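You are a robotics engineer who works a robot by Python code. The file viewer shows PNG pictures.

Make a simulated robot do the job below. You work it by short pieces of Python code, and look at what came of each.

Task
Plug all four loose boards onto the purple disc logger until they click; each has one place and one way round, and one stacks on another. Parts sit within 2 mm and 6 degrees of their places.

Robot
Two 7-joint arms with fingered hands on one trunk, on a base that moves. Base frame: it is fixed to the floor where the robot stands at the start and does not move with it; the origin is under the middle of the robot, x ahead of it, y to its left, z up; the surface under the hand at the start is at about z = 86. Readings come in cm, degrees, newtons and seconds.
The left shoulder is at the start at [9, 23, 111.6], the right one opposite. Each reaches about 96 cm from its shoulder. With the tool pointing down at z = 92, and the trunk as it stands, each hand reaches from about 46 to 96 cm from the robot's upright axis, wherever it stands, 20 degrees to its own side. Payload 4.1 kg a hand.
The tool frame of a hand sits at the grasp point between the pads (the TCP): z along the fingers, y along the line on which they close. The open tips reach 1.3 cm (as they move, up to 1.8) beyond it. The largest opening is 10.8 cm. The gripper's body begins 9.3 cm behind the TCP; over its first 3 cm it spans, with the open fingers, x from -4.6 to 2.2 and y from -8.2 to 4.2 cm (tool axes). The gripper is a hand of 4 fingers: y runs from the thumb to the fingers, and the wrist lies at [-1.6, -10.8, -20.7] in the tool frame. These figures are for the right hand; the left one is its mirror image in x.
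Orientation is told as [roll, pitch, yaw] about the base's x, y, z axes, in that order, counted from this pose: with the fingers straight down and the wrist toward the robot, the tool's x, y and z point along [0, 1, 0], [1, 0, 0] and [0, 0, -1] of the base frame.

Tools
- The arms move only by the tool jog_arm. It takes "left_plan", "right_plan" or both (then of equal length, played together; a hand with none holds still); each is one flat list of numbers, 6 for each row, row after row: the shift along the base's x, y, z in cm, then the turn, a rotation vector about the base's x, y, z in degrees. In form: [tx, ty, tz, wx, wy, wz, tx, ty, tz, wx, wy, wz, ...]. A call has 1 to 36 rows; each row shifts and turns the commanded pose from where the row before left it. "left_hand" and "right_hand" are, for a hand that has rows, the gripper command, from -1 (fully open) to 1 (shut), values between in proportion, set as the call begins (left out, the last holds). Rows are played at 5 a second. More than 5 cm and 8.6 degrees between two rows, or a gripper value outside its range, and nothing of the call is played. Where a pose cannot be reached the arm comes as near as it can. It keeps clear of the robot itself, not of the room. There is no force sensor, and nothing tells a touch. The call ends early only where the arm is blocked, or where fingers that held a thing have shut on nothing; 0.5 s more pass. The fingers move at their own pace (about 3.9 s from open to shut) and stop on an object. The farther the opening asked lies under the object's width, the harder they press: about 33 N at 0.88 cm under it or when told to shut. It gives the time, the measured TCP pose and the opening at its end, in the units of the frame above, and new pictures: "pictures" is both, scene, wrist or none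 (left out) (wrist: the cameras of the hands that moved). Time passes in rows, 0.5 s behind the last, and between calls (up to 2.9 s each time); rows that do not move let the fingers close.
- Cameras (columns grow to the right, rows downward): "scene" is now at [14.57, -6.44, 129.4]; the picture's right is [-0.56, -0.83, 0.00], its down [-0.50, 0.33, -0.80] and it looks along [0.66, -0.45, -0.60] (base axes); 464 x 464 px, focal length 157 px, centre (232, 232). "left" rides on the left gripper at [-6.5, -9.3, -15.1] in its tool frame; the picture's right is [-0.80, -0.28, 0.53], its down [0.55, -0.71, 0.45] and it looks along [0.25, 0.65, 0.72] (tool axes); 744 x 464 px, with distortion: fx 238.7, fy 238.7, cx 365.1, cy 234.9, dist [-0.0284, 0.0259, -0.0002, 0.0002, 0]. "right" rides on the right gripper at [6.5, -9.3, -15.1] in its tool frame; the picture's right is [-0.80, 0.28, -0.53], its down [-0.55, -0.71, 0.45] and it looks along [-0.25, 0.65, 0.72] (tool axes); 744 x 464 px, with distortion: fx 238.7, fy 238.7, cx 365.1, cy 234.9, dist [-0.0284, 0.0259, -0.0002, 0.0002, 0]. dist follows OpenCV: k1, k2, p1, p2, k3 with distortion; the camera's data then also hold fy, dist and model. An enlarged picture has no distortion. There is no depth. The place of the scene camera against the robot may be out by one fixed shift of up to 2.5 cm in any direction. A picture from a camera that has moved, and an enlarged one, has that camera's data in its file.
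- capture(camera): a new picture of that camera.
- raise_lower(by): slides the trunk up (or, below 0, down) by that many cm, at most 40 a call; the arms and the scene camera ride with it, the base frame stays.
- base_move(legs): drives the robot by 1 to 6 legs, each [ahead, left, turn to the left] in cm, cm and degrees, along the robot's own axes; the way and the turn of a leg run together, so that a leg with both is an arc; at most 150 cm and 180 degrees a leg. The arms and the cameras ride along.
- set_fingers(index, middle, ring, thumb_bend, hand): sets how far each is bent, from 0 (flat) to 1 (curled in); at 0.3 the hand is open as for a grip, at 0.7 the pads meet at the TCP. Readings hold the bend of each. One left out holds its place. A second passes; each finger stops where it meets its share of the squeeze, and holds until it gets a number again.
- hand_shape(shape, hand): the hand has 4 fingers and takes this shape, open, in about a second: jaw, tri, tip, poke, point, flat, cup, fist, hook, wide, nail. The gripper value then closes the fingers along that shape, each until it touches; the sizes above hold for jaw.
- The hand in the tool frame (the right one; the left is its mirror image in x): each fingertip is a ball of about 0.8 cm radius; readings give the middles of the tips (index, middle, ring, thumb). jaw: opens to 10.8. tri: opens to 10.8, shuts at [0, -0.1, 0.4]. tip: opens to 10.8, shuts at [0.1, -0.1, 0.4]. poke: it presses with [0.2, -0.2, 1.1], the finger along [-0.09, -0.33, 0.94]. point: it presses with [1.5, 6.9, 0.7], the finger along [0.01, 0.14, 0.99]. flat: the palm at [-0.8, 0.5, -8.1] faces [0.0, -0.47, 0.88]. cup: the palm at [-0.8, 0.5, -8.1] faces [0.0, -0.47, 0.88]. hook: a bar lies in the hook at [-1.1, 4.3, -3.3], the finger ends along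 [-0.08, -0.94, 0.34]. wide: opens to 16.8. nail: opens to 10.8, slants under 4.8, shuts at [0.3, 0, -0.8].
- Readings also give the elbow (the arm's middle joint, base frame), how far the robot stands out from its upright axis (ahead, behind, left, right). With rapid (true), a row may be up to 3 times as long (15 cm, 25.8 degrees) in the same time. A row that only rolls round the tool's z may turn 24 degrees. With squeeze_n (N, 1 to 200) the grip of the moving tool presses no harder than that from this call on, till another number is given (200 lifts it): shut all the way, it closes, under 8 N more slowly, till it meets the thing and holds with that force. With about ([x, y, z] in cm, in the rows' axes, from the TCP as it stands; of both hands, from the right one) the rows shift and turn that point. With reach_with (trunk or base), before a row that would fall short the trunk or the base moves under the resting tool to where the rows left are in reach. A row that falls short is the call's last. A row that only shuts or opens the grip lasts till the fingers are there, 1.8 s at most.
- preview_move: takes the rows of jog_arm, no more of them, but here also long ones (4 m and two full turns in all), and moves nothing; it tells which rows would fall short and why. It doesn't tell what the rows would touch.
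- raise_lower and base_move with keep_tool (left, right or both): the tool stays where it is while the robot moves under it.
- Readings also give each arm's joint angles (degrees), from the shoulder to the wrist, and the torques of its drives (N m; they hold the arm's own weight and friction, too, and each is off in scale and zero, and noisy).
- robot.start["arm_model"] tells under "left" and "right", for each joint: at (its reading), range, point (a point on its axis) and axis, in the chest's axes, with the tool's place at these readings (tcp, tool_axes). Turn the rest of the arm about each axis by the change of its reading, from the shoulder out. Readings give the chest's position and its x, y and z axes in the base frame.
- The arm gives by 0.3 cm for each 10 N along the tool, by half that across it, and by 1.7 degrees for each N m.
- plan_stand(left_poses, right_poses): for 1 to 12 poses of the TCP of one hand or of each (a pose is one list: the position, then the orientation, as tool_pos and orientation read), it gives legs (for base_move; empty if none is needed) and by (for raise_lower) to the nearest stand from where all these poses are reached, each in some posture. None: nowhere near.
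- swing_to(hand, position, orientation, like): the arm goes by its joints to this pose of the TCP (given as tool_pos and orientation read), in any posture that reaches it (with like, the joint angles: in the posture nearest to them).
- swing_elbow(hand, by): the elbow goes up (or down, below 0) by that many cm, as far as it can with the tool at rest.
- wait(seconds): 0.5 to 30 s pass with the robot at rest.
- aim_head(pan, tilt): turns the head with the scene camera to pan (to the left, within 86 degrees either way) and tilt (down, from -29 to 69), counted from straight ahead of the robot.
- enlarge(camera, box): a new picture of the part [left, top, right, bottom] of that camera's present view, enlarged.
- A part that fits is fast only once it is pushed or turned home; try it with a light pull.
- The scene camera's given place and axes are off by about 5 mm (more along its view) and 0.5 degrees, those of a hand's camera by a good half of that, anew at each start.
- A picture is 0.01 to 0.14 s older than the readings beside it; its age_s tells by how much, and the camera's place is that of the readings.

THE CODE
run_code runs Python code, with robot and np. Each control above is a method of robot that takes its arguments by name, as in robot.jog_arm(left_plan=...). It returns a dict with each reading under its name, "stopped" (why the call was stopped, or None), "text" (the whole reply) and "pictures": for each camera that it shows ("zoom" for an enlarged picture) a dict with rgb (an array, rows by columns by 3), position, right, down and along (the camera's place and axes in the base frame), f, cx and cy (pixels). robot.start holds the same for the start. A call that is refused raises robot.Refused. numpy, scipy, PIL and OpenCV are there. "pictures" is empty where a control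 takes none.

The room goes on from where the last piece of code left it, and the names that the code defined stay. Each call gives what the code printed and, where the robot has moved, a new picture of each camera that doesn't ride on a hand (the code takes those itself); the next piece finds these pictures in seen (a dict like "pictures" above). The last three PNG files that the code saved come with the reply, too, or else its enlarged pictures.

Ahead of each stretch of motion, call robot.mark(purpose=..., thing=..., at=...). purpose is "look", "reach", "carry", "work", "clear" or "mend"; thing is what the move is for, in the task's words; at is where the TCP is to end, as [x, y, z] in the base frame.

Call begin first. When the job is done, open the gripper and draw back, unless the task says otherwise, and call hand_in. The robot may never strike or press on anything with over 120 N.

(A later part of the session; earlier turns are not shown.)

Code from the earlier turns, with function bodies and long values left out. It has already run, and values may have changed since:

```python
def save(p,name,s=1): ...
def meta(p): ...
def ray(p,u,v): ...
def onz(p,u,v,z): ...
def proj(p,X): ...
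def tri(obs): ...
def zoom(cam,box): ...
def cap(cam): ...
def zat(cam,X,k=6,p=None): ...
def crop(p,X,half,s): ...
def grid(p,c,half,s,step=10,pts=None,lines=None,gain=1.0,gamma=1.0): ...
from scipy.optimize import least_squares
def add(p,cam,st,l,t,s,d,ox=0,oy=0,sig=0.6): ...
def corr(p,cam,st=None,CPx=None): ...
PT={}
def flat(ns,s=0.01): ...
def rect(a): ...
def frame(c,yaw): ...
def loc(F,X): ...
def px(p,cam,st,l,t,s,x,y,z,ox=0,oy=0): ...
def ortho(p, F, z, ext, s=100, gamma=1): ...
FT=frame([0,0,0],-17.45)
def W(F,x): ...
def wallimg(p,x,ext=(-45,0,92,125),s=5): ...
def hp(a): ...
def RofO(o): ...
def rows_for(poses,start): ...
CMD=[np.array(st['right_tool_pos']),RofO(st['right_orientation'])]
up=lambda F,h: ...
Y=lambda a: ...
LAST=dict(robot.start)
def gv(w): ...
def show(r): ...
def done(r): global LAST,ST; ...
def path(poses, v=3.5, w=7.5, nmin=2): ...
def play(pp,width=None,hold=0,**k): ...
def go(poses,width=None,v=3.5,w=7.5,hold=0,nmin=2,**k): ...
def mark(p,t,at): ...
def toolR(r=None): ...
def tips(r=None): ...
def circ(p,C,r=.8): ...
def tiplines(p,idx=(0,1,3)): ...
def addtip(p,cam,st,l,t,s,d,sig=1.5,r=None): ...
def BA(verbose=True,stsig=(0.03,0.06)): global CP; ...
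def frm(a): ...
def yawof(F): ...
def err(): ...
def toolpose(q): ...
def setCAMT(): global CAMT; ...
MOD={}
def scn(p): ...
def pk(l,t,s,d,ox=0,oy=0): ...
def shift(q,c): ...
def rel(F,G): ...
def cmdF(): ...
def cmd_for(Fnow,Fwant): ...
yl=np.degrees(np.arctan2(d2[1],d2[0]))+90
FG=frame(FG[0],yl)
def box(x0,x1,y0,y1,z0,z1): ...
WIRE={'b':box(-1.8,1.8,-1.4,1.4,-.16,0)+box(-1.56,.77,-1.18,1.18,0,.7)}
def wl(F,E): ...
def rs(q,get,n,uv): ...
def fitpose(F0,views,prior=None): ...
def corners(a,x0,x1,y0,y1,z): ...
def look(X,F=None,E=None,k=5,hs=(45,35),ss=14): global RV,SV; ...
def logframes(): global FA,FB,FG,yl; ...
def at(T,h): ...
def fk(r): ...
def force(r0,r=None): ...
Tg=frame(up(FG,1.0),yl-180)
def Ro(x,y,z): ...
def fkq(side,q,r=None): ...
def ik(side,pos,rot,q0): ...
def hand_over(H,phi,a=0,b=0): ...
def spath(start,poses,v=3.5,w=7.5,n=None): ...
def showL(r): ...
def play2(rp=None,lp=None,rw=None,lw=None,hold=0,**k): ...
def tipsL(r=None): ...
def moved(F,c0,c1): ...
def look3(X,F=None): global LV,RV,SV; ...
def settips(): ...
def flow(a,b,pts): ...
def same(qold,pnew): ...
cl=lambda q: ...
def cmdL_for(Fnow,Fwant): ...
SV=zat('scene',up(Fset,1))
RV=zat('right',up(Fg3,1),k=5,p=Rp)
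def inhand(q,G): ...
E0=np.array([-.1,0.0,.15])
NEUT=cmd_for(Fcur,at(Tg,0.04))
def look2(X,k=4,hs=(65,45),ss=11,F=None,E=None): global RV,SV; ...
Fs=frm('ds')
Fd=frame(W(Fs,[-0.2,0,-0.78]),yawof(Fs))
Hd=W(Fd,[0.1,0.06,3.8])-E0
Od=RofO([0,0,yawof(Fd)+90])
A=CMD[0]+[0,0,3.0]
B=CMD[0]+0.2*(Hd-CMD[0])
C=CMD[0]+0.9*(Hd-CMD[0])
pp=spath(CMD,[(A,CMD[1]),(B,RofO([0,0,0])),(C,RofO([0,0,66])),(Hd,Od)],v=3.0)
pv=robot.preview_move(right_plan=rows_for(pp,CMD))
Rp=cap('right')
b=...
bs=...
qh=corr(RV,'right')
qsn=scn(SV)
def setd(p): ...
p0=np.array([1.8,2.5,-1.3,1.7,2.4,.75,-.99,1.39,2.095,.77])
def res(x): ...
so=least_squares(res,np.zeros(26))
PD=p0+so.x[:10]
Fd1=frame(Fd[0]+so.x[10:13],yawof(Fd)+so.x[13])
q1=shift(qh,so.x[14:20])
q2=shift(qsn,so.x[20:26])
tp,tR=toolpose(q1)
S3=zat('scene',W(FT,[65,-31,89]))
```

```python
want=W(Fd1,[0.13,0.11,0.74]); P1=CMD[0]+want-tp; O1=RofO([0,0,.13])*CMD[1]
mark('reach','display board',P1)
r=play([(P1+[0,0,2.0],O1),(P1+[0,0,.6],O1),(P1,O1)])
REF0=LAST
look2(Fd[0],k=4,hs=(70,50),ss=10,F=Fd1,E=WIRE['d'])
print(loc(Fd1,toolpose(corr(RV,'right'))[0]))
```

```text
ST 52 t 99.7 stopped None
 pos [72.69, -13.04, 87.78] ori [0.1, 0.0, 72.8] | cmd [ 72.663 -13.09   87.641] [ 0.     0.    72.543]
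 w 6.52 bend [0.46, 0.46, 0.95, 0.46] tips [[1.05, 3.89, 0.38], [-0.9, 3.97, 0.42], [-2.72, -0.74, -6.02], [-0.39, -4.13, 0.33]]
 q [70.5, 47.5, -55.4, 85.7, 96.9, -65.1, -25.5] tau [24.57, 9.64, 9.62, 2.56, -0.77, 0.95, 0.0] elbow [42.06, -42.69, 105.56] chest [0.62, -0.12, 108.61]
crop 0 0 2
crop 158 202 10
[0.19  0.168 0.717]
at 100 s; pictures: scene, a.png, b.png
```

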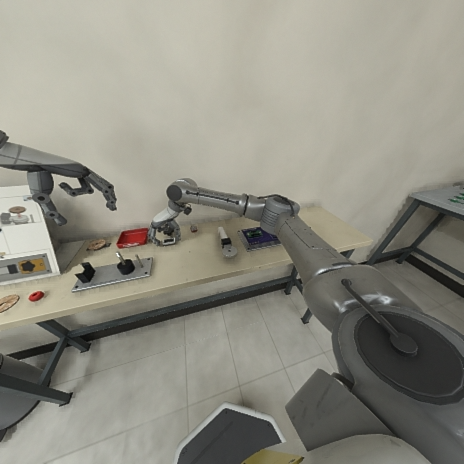

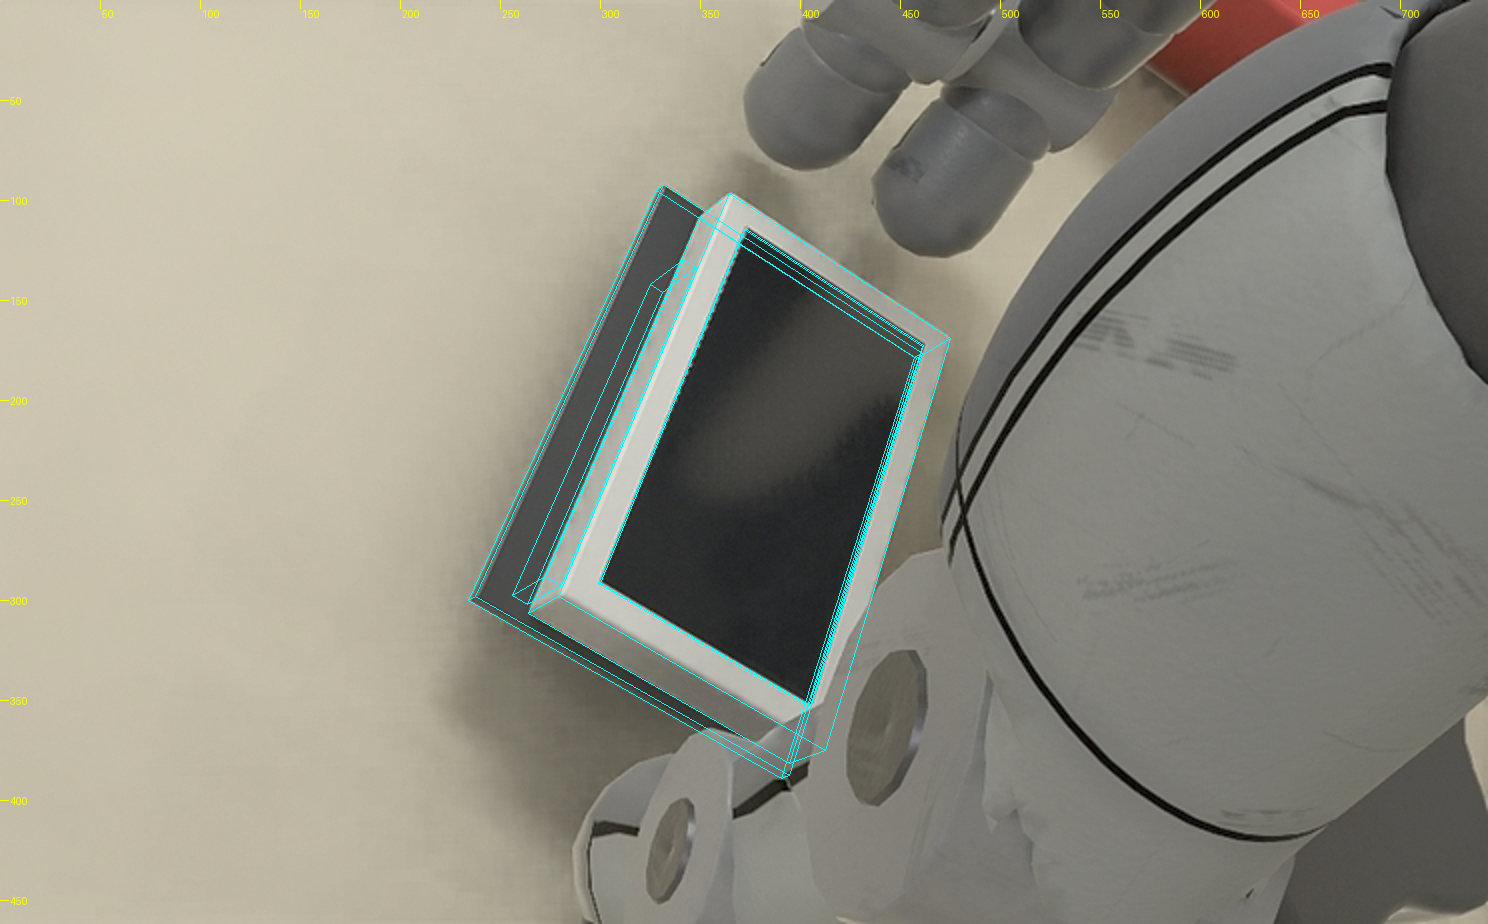

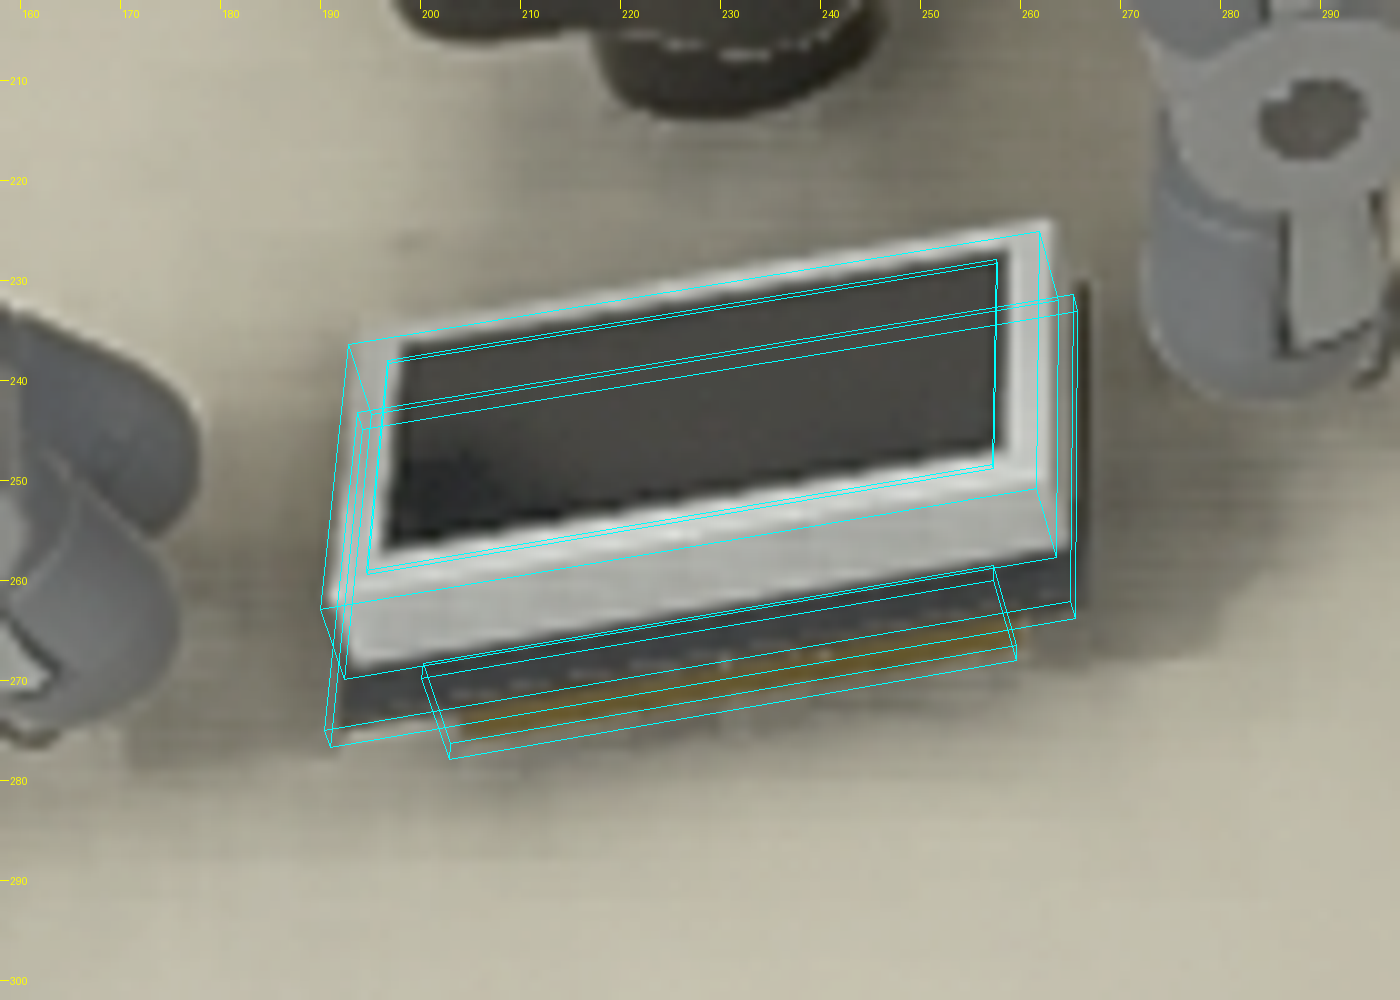

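```python
P1=CMD[0]+Fd1[1]@np.array([-.03,-.04,-.05])
r=robot.jog_arm(right_plan=rows_for([(P1,CMD[1])],CMD)+[0]*6*4,right_hand=1,squeeze_n=18); CMD[0]=P1; done(r)
look2(Fd[0],k=4,hs=(70,50),ss=10)
print(loc(Fd1,toolpose(corr(RV,'right'))[0]),force(REF0))
```

```text
ST 53 t 102.2 stopped None
 pos [72.61, -12.94, 87.75] ori [0.1, -0.1, 72.8] | cmd [ 72.622 -13.119  87.591] [ 0.     0.    72.543]
 w 4.1 bend [0.55, 0.55, 1.0, 0.55] tips [[0.99, 2.84, 0.34], [-0.87, 2.74, 0.4], [-2.68, -0.37, -7.11], [-0.25, -2.96, 0.32]]
 q [70.3, 47.6, -55.3, 85.9, 96.9, -65.0, -25.4] tau [23.26, 9.52, 9.25, 2.64, -0.7, 0.53, -0.08] elbow [41.87, -42.65, 105.65] chest [0.61, -0.12, 108.61]
crop 0 0 2
crop 158 202 10
[0.068 0.003 0.779] [1.112 0.695 1.149]
at 102 s; pictures: scene, a.png, b.png
```

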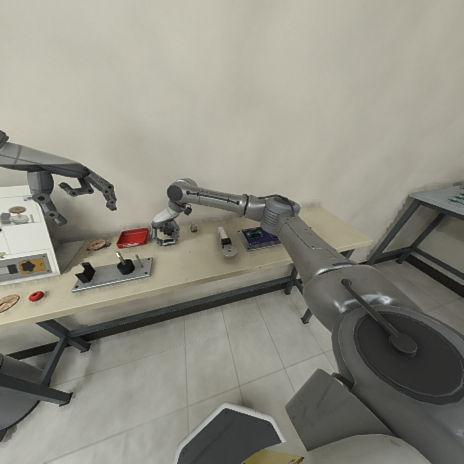

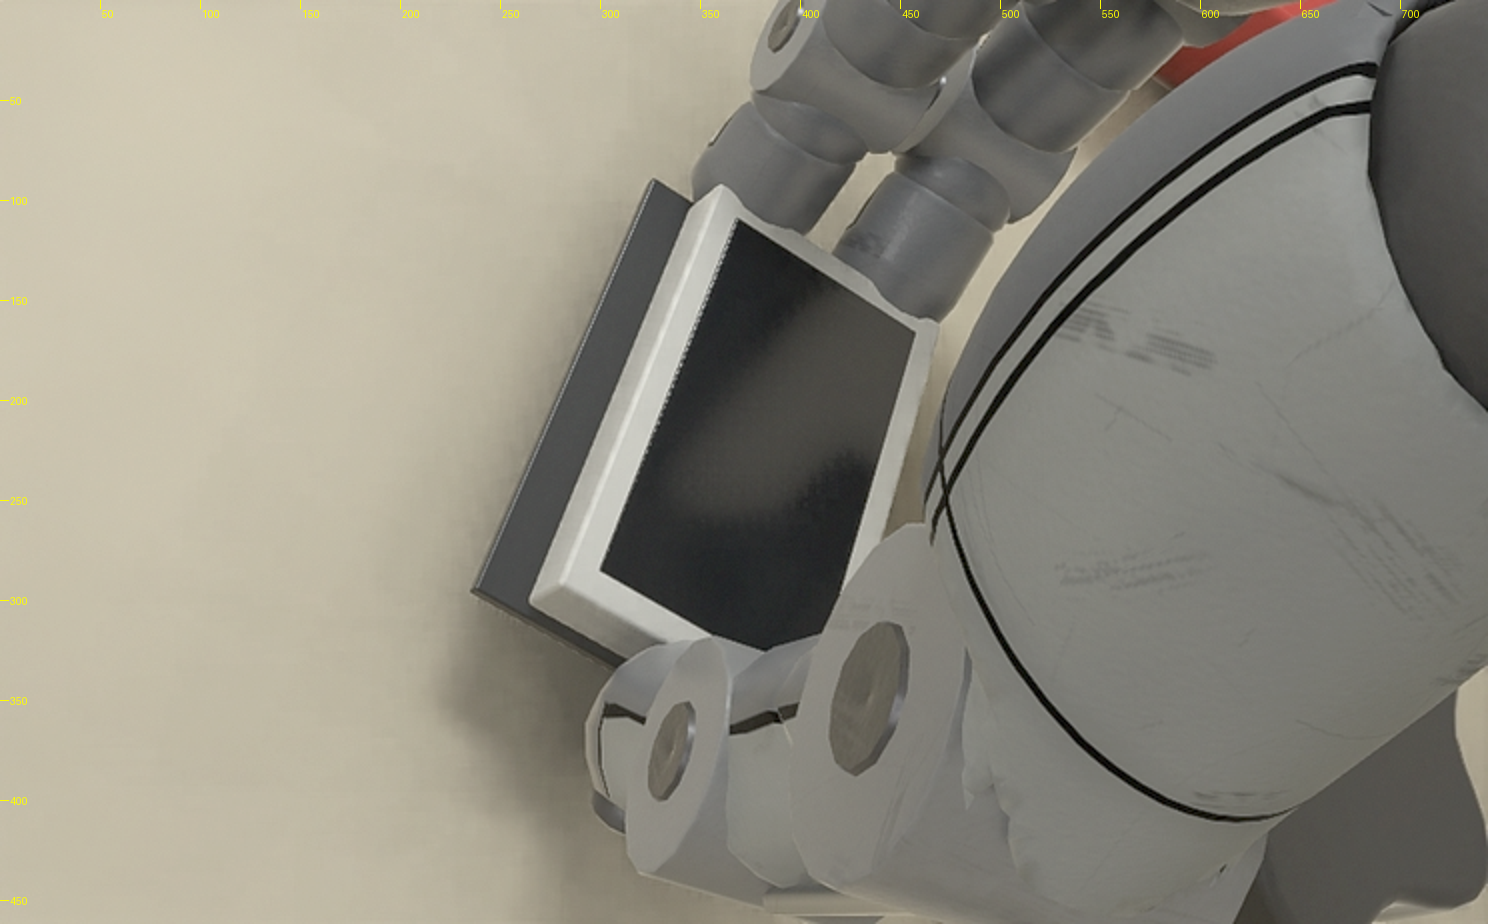

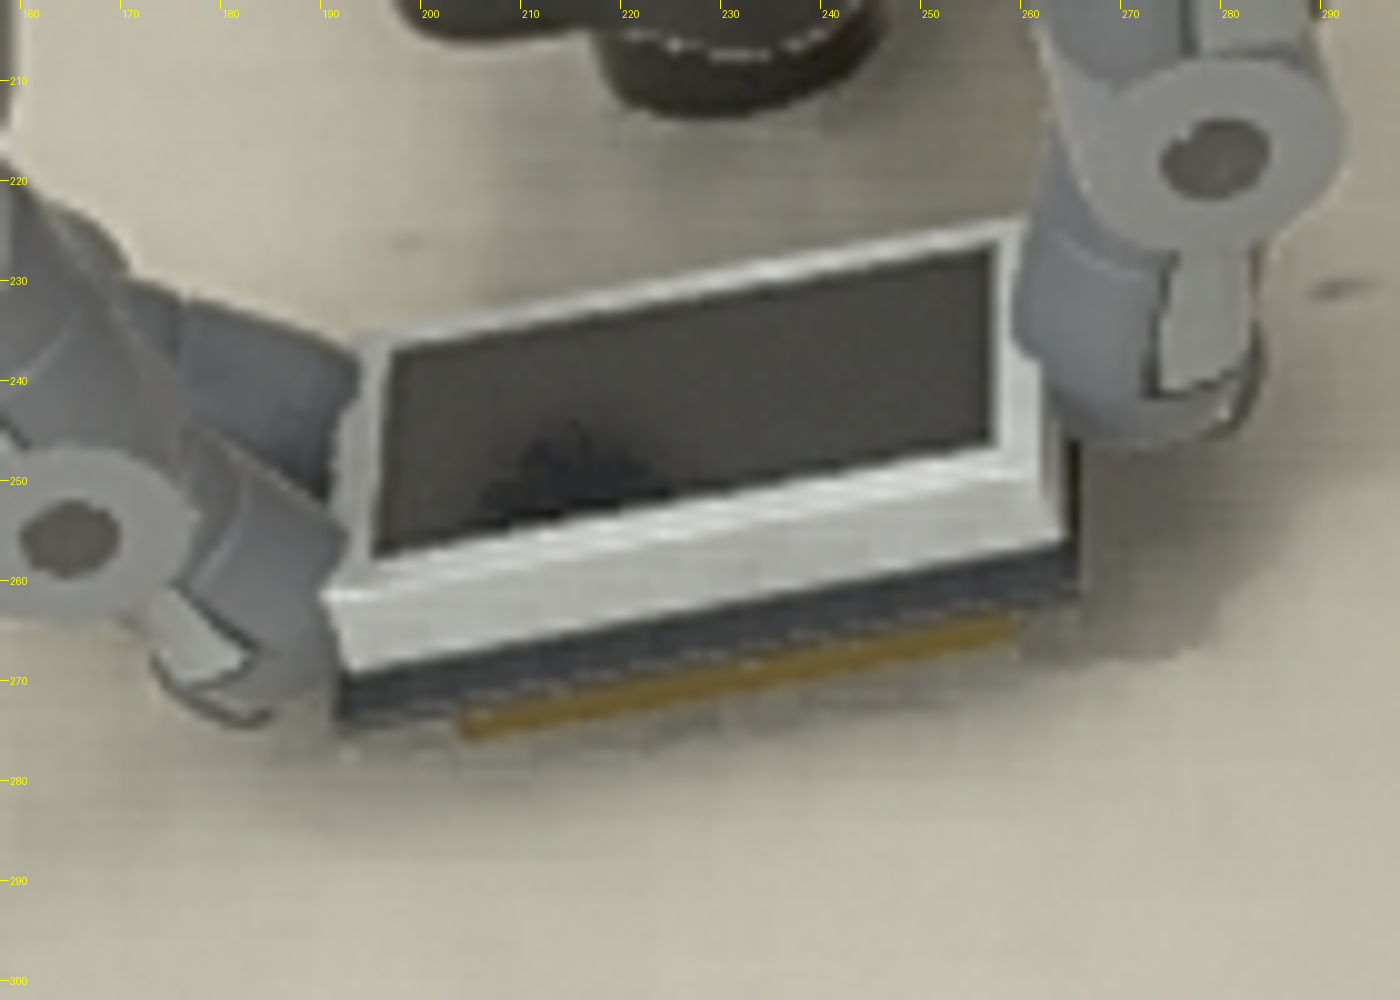

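```python
b=pk(0,0,2,dict(dNL=(654,179),dNR=(475,586),dsFL=(916,332),dsNL=(737,218),dsNR=(600,570),dfNL=(722,183),dfFL=(941,323),dfNR=(561,583),d0NR=(529,601)))
b.update(pk(0,0,2,{'dsFL-dsFR':(840,595),'dsNR-dsFR':(710,634)}))
Fd2,qs=fitpose(Fd1,[(corr(RV,'right'),b,{},1.0,(.001,.001))],prior=[3,3,.1,3,3,20])
print(rel(Fd1,Fd2))
tp,tR=toolpose(qs[0]); print(loc(Fd2,tp), np.round([loc(Fd2,tp+tR@np.array(t)) for t in LAST['right_fingertips']],2))
Dtool=(tR.T@(Fd2[0]-tp),tR.T@Fd2[1])
Td=frame(up(FG,2.02),yl)
Fn=(CMD[0]+E0+(Fd2[0]-tp), frame([0,0,0],yawof(Fd2))[1])
goal=cmd_for(Fn,at(Td,1.35))
A0=CMD[0]+[0,0,2.0]
A=CMD[0]+0.2*(goal[0]-CMD[0]);A[2]=93.0
A2=CMD[0]+0.5*(goal[0]-CMD[0]);A2[2]=94.6
B=CMD[0]+0.92*(goal[0]-CMD[0]);B[2]=94.4
pp=spath(CMD,[(A0,CMD[1]),(A,CMD[1]),(A2,goal[1]),(B,goal[1]),goal],v=3.0)
pv=robot.preview_move(right_plan=rows_for(pp+[(goal[0]-[0,0,2.6],goal[1])],CMD)); print(len(pp),pv['text'][:600]); print(goal[0])
```

```text
{'dNL': [0.3, -1.2], 'dNR': [1.0, -0.2], 'dsFL': [-0.1, -0.3], 'dsNL': [-0.0, 0.2], 'dsNR': [0.1, -0.0], 'dfNL': [-0.8, 0.5], 'dfFL': [0.5, 1.0], 'dfNR': [-0.8, 0.4], 'd0NR': [0.0, 0.5], 'dsFL-dsFR': [-0.7], 'dsNR-dsFR': [0.9]} {}
sd [0.038 0.034 0.067 0.493 0.583 0.189] cams [ 0. -0. -0. -0.  0. -0.]
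(array([-0.043,  0.025,  0.062]), array([-0.35 , -0.597,  0.697]))
[ 0.119 -0.028  0.716] [[-0.86  2.82  0.4 ]
 [ 1.    2.71  0.32]
 [ 2.89 -0.46  7.79]
 [ 0.34 -2.99  0.38]]
16 every row is in reach
right fingertips at the last pose, as now bent (base frame): [[55.3, -42.4, 89.3], [57.1, -43.0, 89.3], [57.8, -46.6, 96.8], [54.8, -48.3, 89.4]]
[ 55.368 -45.386  92.192]
at 102 s; pictures: scene
```

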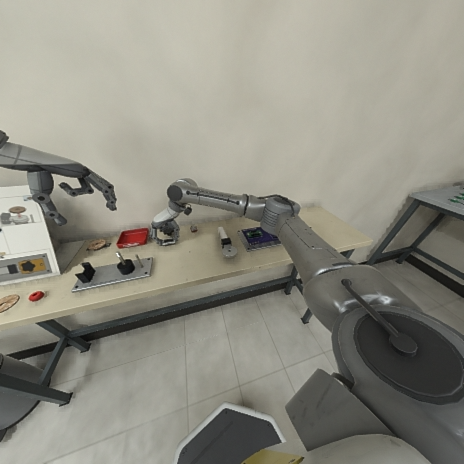

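```python
mark('carry','display board',goal[0])
r=play(pp)
look2(up(Tg,1.2),k=4,hs=(65,45),ss=11)
for n in MOD:
    if n[0]=='g': PT['S'+n]=W(Tg,MOD[n])
for n in PT:
    if n[0] in 'GAB' or n[:2]=='sc' or n in('SgFL','SgFR','SgNL','SgNR','SgsLFL','SgsLFR','SgsL0FL','SgsL0FR'): print(n,np.round(proj(corr(RV,'right'),PT[n])*2),np.round((proj(scn(SV),PT[n])-[165,212])*11))
```

```text
ST 54 t 105.9 stopped None
 pos [55.45, -45.37, 92.29] ori [0.0, 0.1, 71.9] | cmd [ 55.368 -45.386  92.192] [ 0.     0.    71.792]
 w 4.06 bend [0.55, 0.55, 1.0, 0.55] tips [[0.99, 2.84, 0.34], [-0.87, 2.74, 0.4], [-2.68, -0.37, -7.11], [-0.33, -3.07, 0.26]]
 q [46.6, 91.5, -38.9, 100.5, 125.8, -70.5, -53.4] tau [14.67, 15.58, 9.24, -0.89, -0.41, 0.32, -0.04] elbow [19.45, -60.5, 113.52] chest [0.37, -0.26, 108.66]
crop 0 0 2
crop 165 210 11
GFL [828. 353.] [156. 681.]
GFR [653. 846.] [1040.  527.]
GNR [397. 714.] [1234.  804.]
GNL [622. 227.] [323. 971.]
AFL [ 736. 1300.] [1352.  249.]
AFR [ 601. 1774.] [1811.  172.]
ANR [ 318. 1674.] [1996.  392.]
ANL [ 494. 1194.] [1527.  474.]
BFL [ 307. 1153.] [1689.  625.]
BFR [ 134. 1555.] [2086.  554.]
BNR [-340. 1380.] [2379.  909.]
BNL [-100.  974.] [1967.  986.]
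scNL [408.  41.] [ 437. 1304.]
scFR [ 664. 1990.] [1888.   48.]
scFL [1054.  443.] [-83. 376.]
SgFL [430. 696.] [1256.  685.]
SgFR [657. 194.] [332. 852.]
SgNR [871. 327.] [161. 561.]
SgNL [698. 835.] [1056.  406.]
SgsLFL [520. 590.] [1104.  604.]
SgsLFR [668. 251.] [485. 714.]
SgsL0FL [492. 607.] [1092.  694.]
SgsL0FR [640. 274.] [476. 805.]
at 106 s; pictures: scene, a.png, b.png
```

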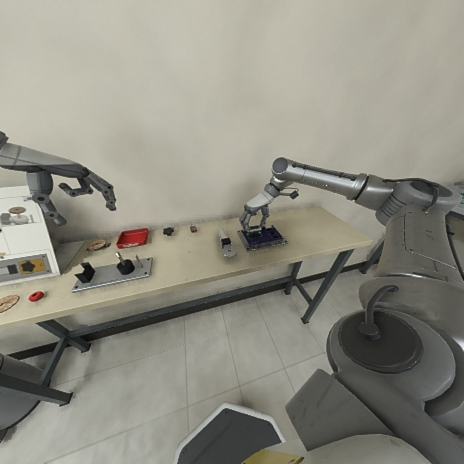

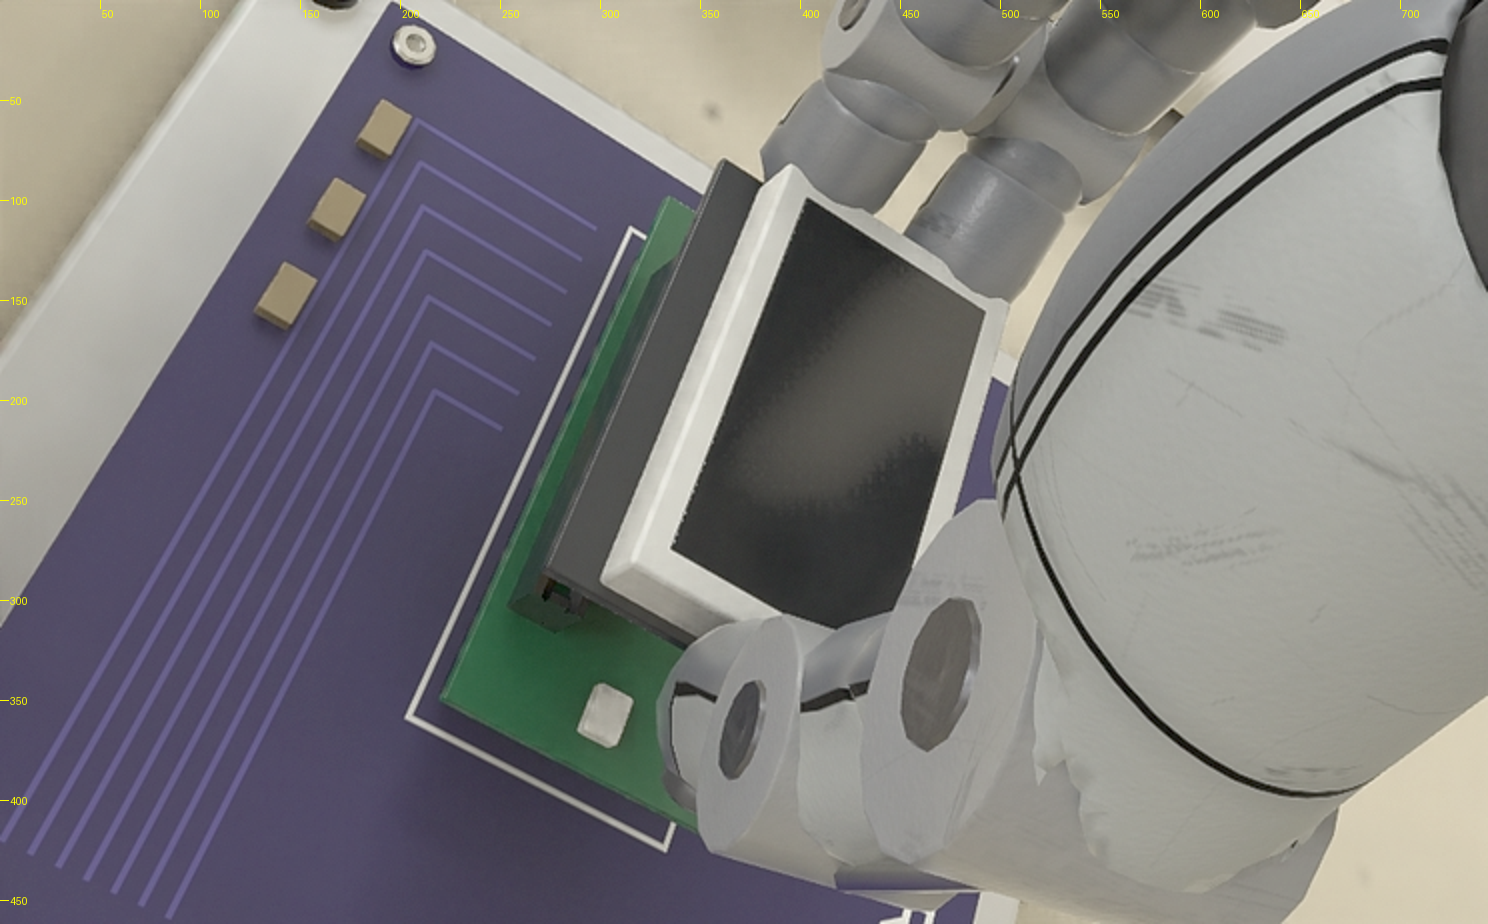

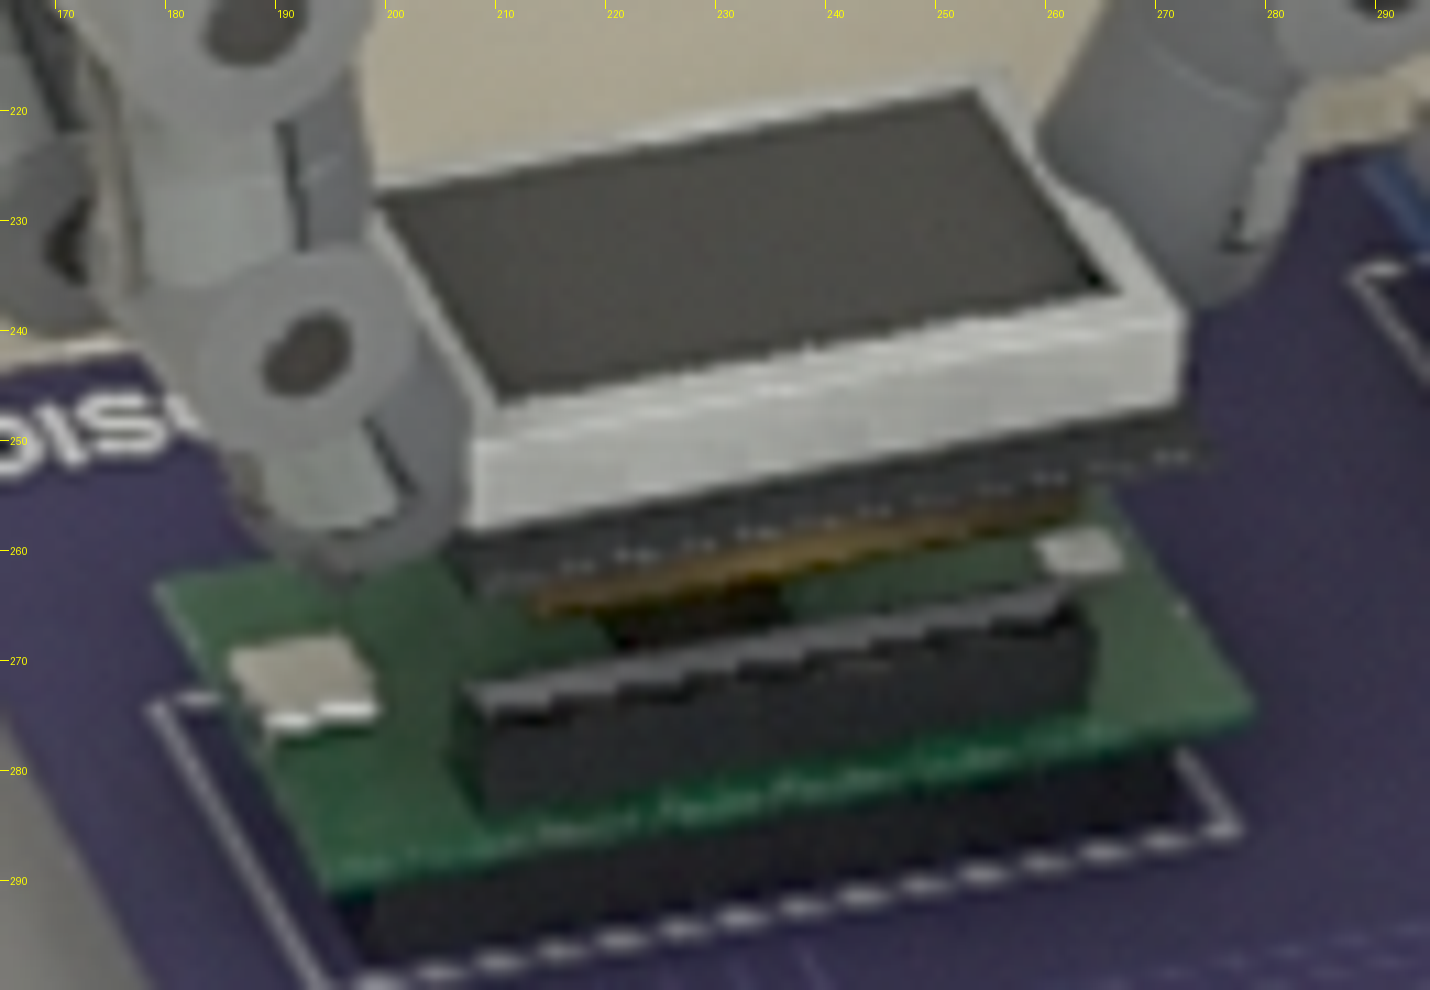

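```python
MOD['dbL']=np.array([-1.19,1.92,-.92]);MOD['dbR']=np.array([-1.19,-1.92,-.92])
b=pk(0,0,2,dict(dNL=(724,158),dNR=(546,566),dsFL=(985,313),dsNL=(807,197),dsNR=(671,548),dfNL=(792,163),dfFL=(1010,303),dfNR=(632,562),d0NR=(600,580)))
b.update(pk(0,0,2,{'dsFL-dsFR':(912,566),'dsNR-dsFR':(781,612)}))
l=pk(0,0,2,dict(GNL=(632,229),GNR=(407,717),GFR=(665,849),scNL=(414,45),SgFL=(443,694),SgFR=(667,196)))
bs=pk(165,210,11,dict(dsFR=(975,88),dsNR=(1122,290),dsNL=(500,405),dsFL=(372,192),dfNR=(1187,311),d0NR=(1179,402),d0NL=(468,530),dfNL=(474,443)))
ls=pk(165,210,11,dict(GFL=(154,708),GNR=(1235,829),AFL=(1353,275),SgNR=(154,585),SgFR=(327,873),SgFL=(1258,703)))
Fc,qs=fitpose(at(Td,1.35),[(corr(RV,'right'),b,l,1.0,(.15,.3)),(scn(SV),bs,ls,.4,(.1,.1))])
print(rel(Td,Fc))
tp,tR=toolpose(qs[0]); print(loc(Fc,tp), np.round([loc(Fc,tp+tR@np.array(t)) for t in LAST['right_fingertips']],2))
save(grid(qs[1],up(Tg,1.2),(65,45),11,10,gamma=.65,lines=wl(Fc,WIRE['d'])+wl(Tg,WIRE['g'][:36])),'b.png')
```

```text
{'dNL': [-0.1, -1.0], 'dNR': [0.6, -0.9], 'dsFL': [0.0, -0.4], 'dsNL': [-0.0, 0.3], 'dsNR': [0.3, 0.3], 'dfNL': [-0.9, 0.1], 'dfFL': [0.4, 1.5], 'dfNR': [-0.7, 0.1], 'd0NR': [-0.4, 0.5], 'dsFL-dsFR': [-0.0], 'dsNR-dsFR': [0.4]} {'GNL': [-0.5, 0.0], 'GNR': [1.0, -0.4], 'GFR': [-0.0, -0.6], 'scNL': [1.1, -0.7], 'SgFL': [-0.6, 1.9], 'SgFR': [-0.3, -0.0]}
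{'dsFR': [0.0, -0.2], 'dsNR': [0.1, 0.1], 'dsNL': [0.2, -0.1], 'dsFL': [-0.3, 0.1], 'dfNR': [-0.2, 0.3], 'd0NR': [-0.4, -0.4], 'd0NL': [0.1, -0.2], 'dfNL': [0.1, 0.1]} {'GFL': [0.1, -0.2], 'GNR': [-0.2, -0.1], 'AFL': [-0.1, -0.2], 'SgNR': [0.5, -0.0], 'SgFR': [0.3, 0.3], 'SgFL': [-0.2, 0.6]}
sd [0.017 0.015 0.022 0.315 0.431 0.202] cams [-0.071 -0.041 -0.074  0.196  0.098 -0.035  0.019 -0.04  -0.038 -0.009
 -0.013  0.008]
(array([-0.055, -0.075,  1.402]), array([-1.149,  0.01 , -0.461]))
[0.141 0.046 0.662] [[-0.84  2.9   0.39]
 [ 1.02  2.79  0.32]
 [ 2.84 -0.48  7.75]
 [ 0.46 -3.02  0.34]]
crop 165 210 11
at 106 s; pictures: b.png
```

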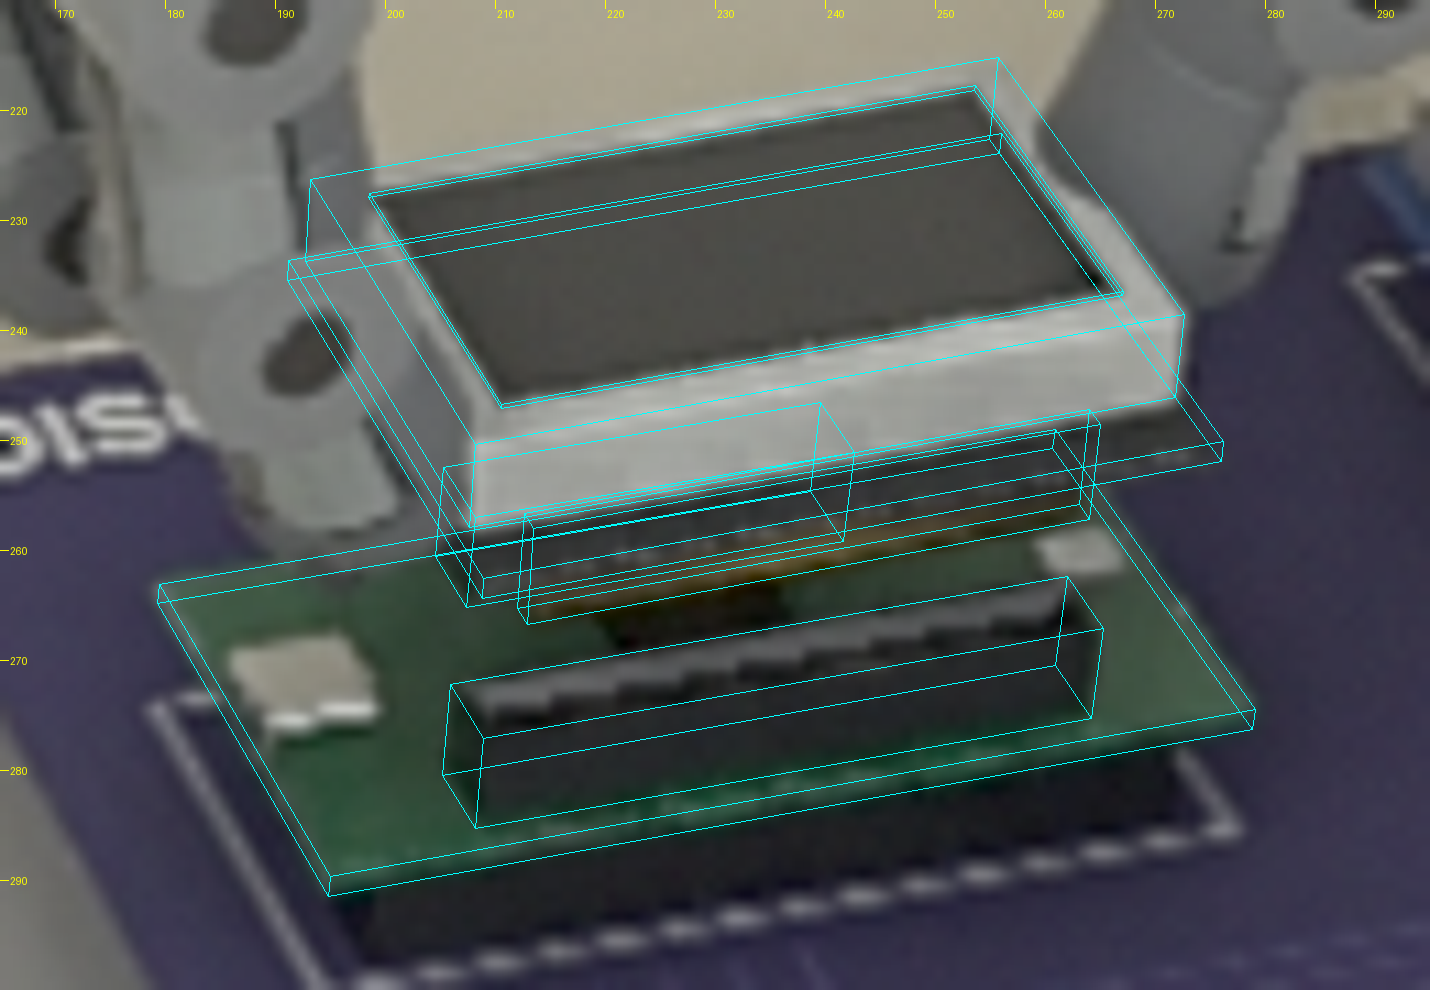

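```python
REF=LAST
C0=cmd_for(Fc,at(Td,0.0))
hh=lambda h:(C0[0]+[0,0,h],C0[1])
r=play([hh(h) for h in (1.1,0.85,0.65,0.48,0.35)])
print(err(),force(REF))
look2(up(Tg,1.2))
```

```text
ST 55 t 107.4 stopped None
 pos [55.47, -45.32, 91.46] ori [-0.3, -0.9, 72.1] | cmd [ 55.439 -45.343  91.141] [-0.006 -1.149 72.254]
 w 4.06 bend [0.55, 0.55, 1.0, 0.55] tips [[0.99, 2.84, 0.34], [-0.87, 2.74, 0.4], [-2.68, -0.37, -7.11], [-0.33, -3.07, 0.26]]
 q [45.5, 91.0, -38.8, 100.0, 126.4, -69.6, -55.2] tau [12.4, 14.56, 7.93, -0.87, -0.72, 0.37, -0.26] elbow [19.09, -60.4, 113.23] chest [0.35, -0.11, 108.49]
[0.031 0.023 0.319] [-1.365  0.146  4.538]
crop 0 0 2
crop 165 210 11
at 107 s; pictures: scene, a.png, b.png
```

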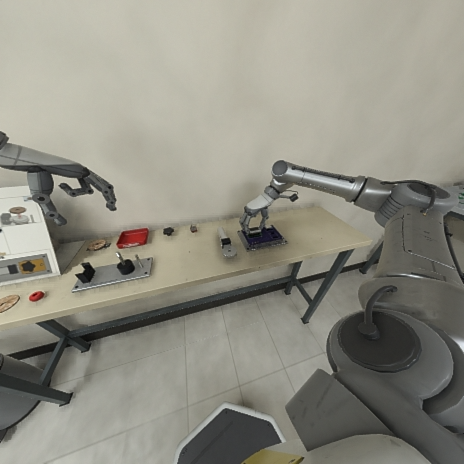

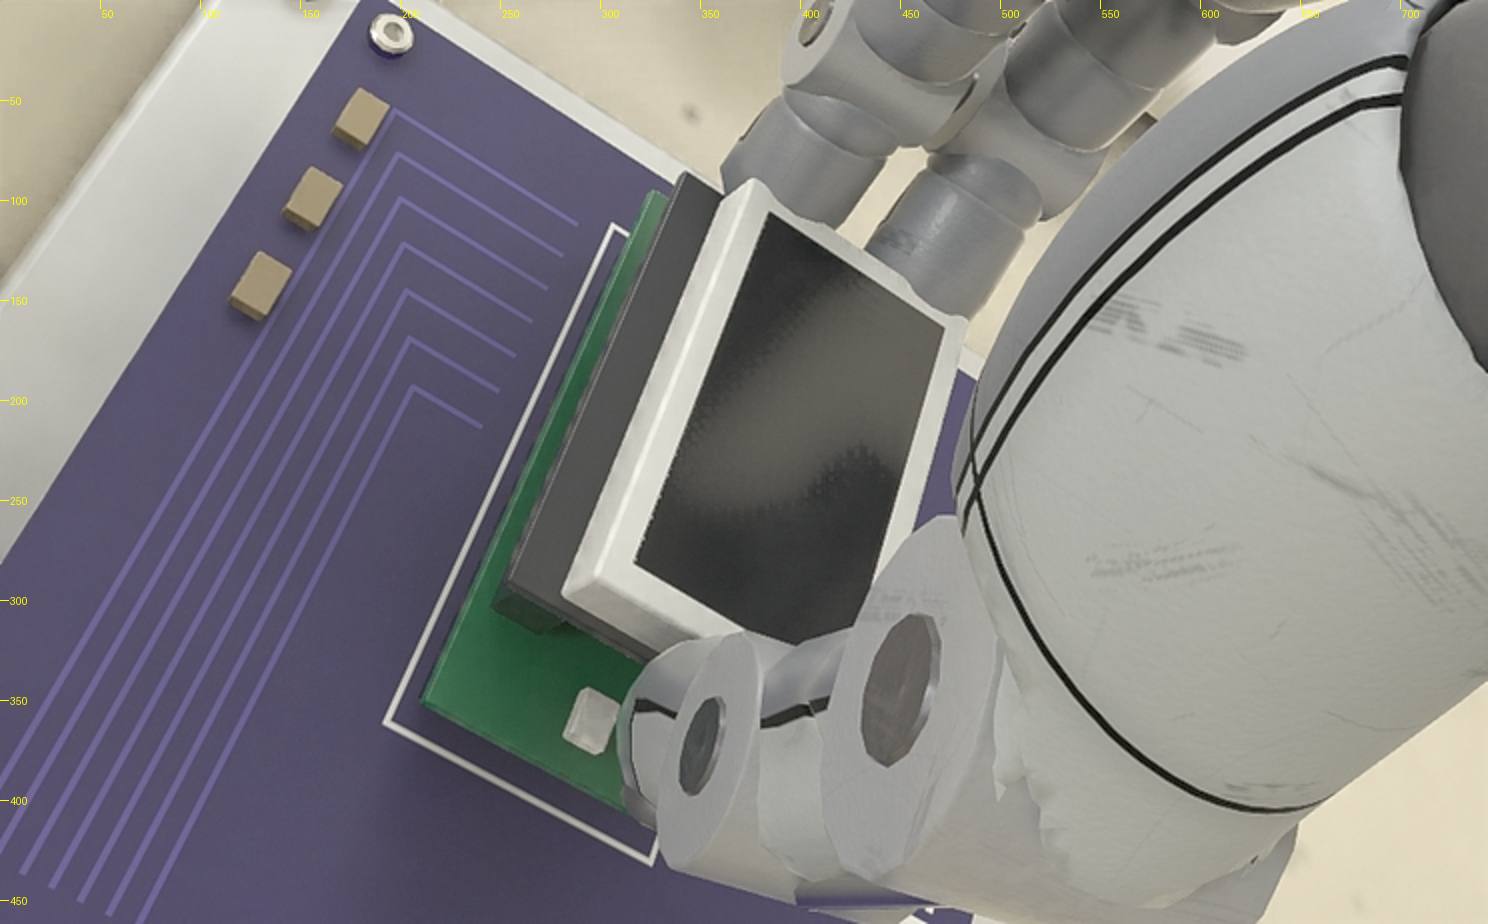

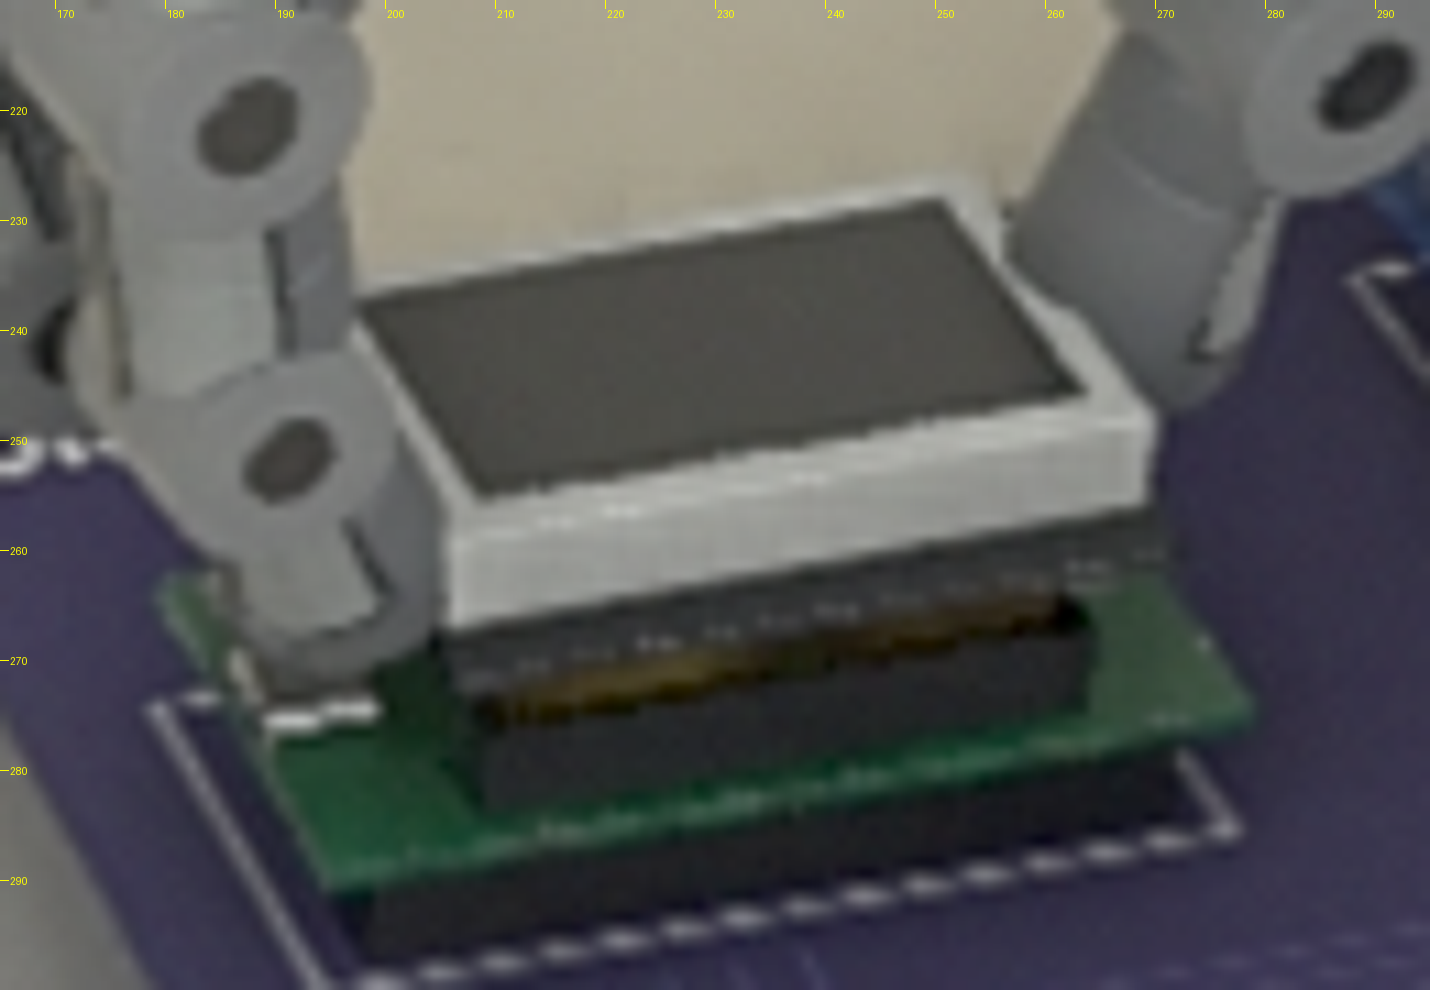

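```python
b=pk(0,0,2,dict(dNL=(685,171),dNR=(508,579),dsFL=(945,328),dsNL=(768,211),dsNR=(634,562),dfNL=(753,177),dfFL=(970,319),dfNR=(594,576),d0NR=(562,594)))
b.update(pk(0,0,2,{'dsFL-dsFR':(872,581),'dsNR-dsFR':(745,630)}))
l=pk(0,0,2,dict(GNL=(613,225),GNR=(386,723),GFR=(651,863),scNL=(391,33),SgFL=(423,697),SgFR=(654,190)))
bs=pk(165,210,11,dict(dsFR=(942,196),dsNR=(1089,391),dsNL=(478,499),dsFL=(350,300),dfNR=(1155,411),d0NR=(1146,502),d0NL=(447,629),dfNL=(450,539)))
LSD=pk(165,210,11,dict(GFL=(154,708),GNR=(1235,829),AFL=(1353,275),SgNR=(156,585),SgFR=(327,873),SgFL=(1258,703)))
Fc,qs=fitpose(at(Td,.55),[(corr(RV,'right'),b,l,1.0,(.15,.3)),(scn(SV),bs,LSD,.4,(.1,.1))])
print(rel(Td,Fc))
```

```text
{'dNL': [-0.1, -1.3], 'dNR': [0.4, -0.7], 'dsFL': [-0.3, -0.0], 'dsNL': [0.4, 0.2], 'dsNR': [0.2, 0.5], 'dfNL': [-0.4, -0.2], 'dfFL': [-0.1, 1.5], 'dfNR': [-0.2, 0.3], 'd0NR': [-0.7, 0.5], 'dsFL-dsFR': [0.1], 'dsNR-dsFR': [0.9]} {'GNL': [0.1, 0.2], 'GNR': [0.4, -0.5], 'GFR': [0.2, -0.5], 'scNL': [1.3, -0.6], 'SgFL': [-0.2, 1.9], 'SgFR': [-1.5, -0.3]}
{'dsFR': [0.0, -0.3], 'dsNR': [0.3, 0.1], 'dsNL': [0.1, 0.3], 'dsFL': [-0.6, -0.2], 'dfNR': [-0.1, 0.4], 'd0NR': [-0.2, -0.3], 'd0NL': [-0.0, -0.4], 'dfNL': [0.3, 0.2]} {'GFL': [0.1, -0.2], 'GNR': [-0.2, -0.1], 'AFL': [-0.1, -0.2], 'SgNR': [0.3, -0.0], 'SgFR': [0.3, 0.3], 'SgFL': [-0.2, 0.6]}
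sd [0.016 0.014 0.021 0.319 0.432 0.201] cams [-0.014 -0.071 -0.014  0.189  0.139 -0.012  0.    -0.024 -0.03  -0.008
 -0.023  0.006]
(array([-0.001,  0.019,  0.568]), array([-0.38 ,  1.241,  0.092]))
at 107 s; pictures: none, as the robot has not moved
```

```python
mark('work','display board',C0[0])
r=play([hh(h) for h in (0.15,-0.05,-0.28,-0.5,-0.72,-0.92,-1.1)])
print(err(),force(REF))
look2(up(Tg,1.2))
```

```text
ST 56 t 109.4 stopped None
 pos [55.4, -45.28, 90.73] ori [-0.2, -1.2, 72.2] | cmd [ 55.439 -45.343  89.691] [-0.006 -1.149 72.254]
 w 4.19 bend [0.55, 0.55, 1.0, 0.55] tips [[0.99, 2.84, 0.34], [-0.87, 2.74, 0.4], [-2.68, -0.37, -7.11], [-0.33, -3.07, 0.26]]
 q [45.1, 90.6, -39.8, 99.6, 126.4, -68.5, -56.1] tau [4.39, 10.72, 1.6, 1.37, -0.95, -0.37, -0.33] elbow [19.26, -60.4, 113.12] chest [0.19, -0.17, 108.97]
[-0.039  0.063  1.039] [-0.685 -1.903 20.476]
crop 0 0 2
crop 165 206 11
at 109 s; pictures: scene, a.png, b.png
```

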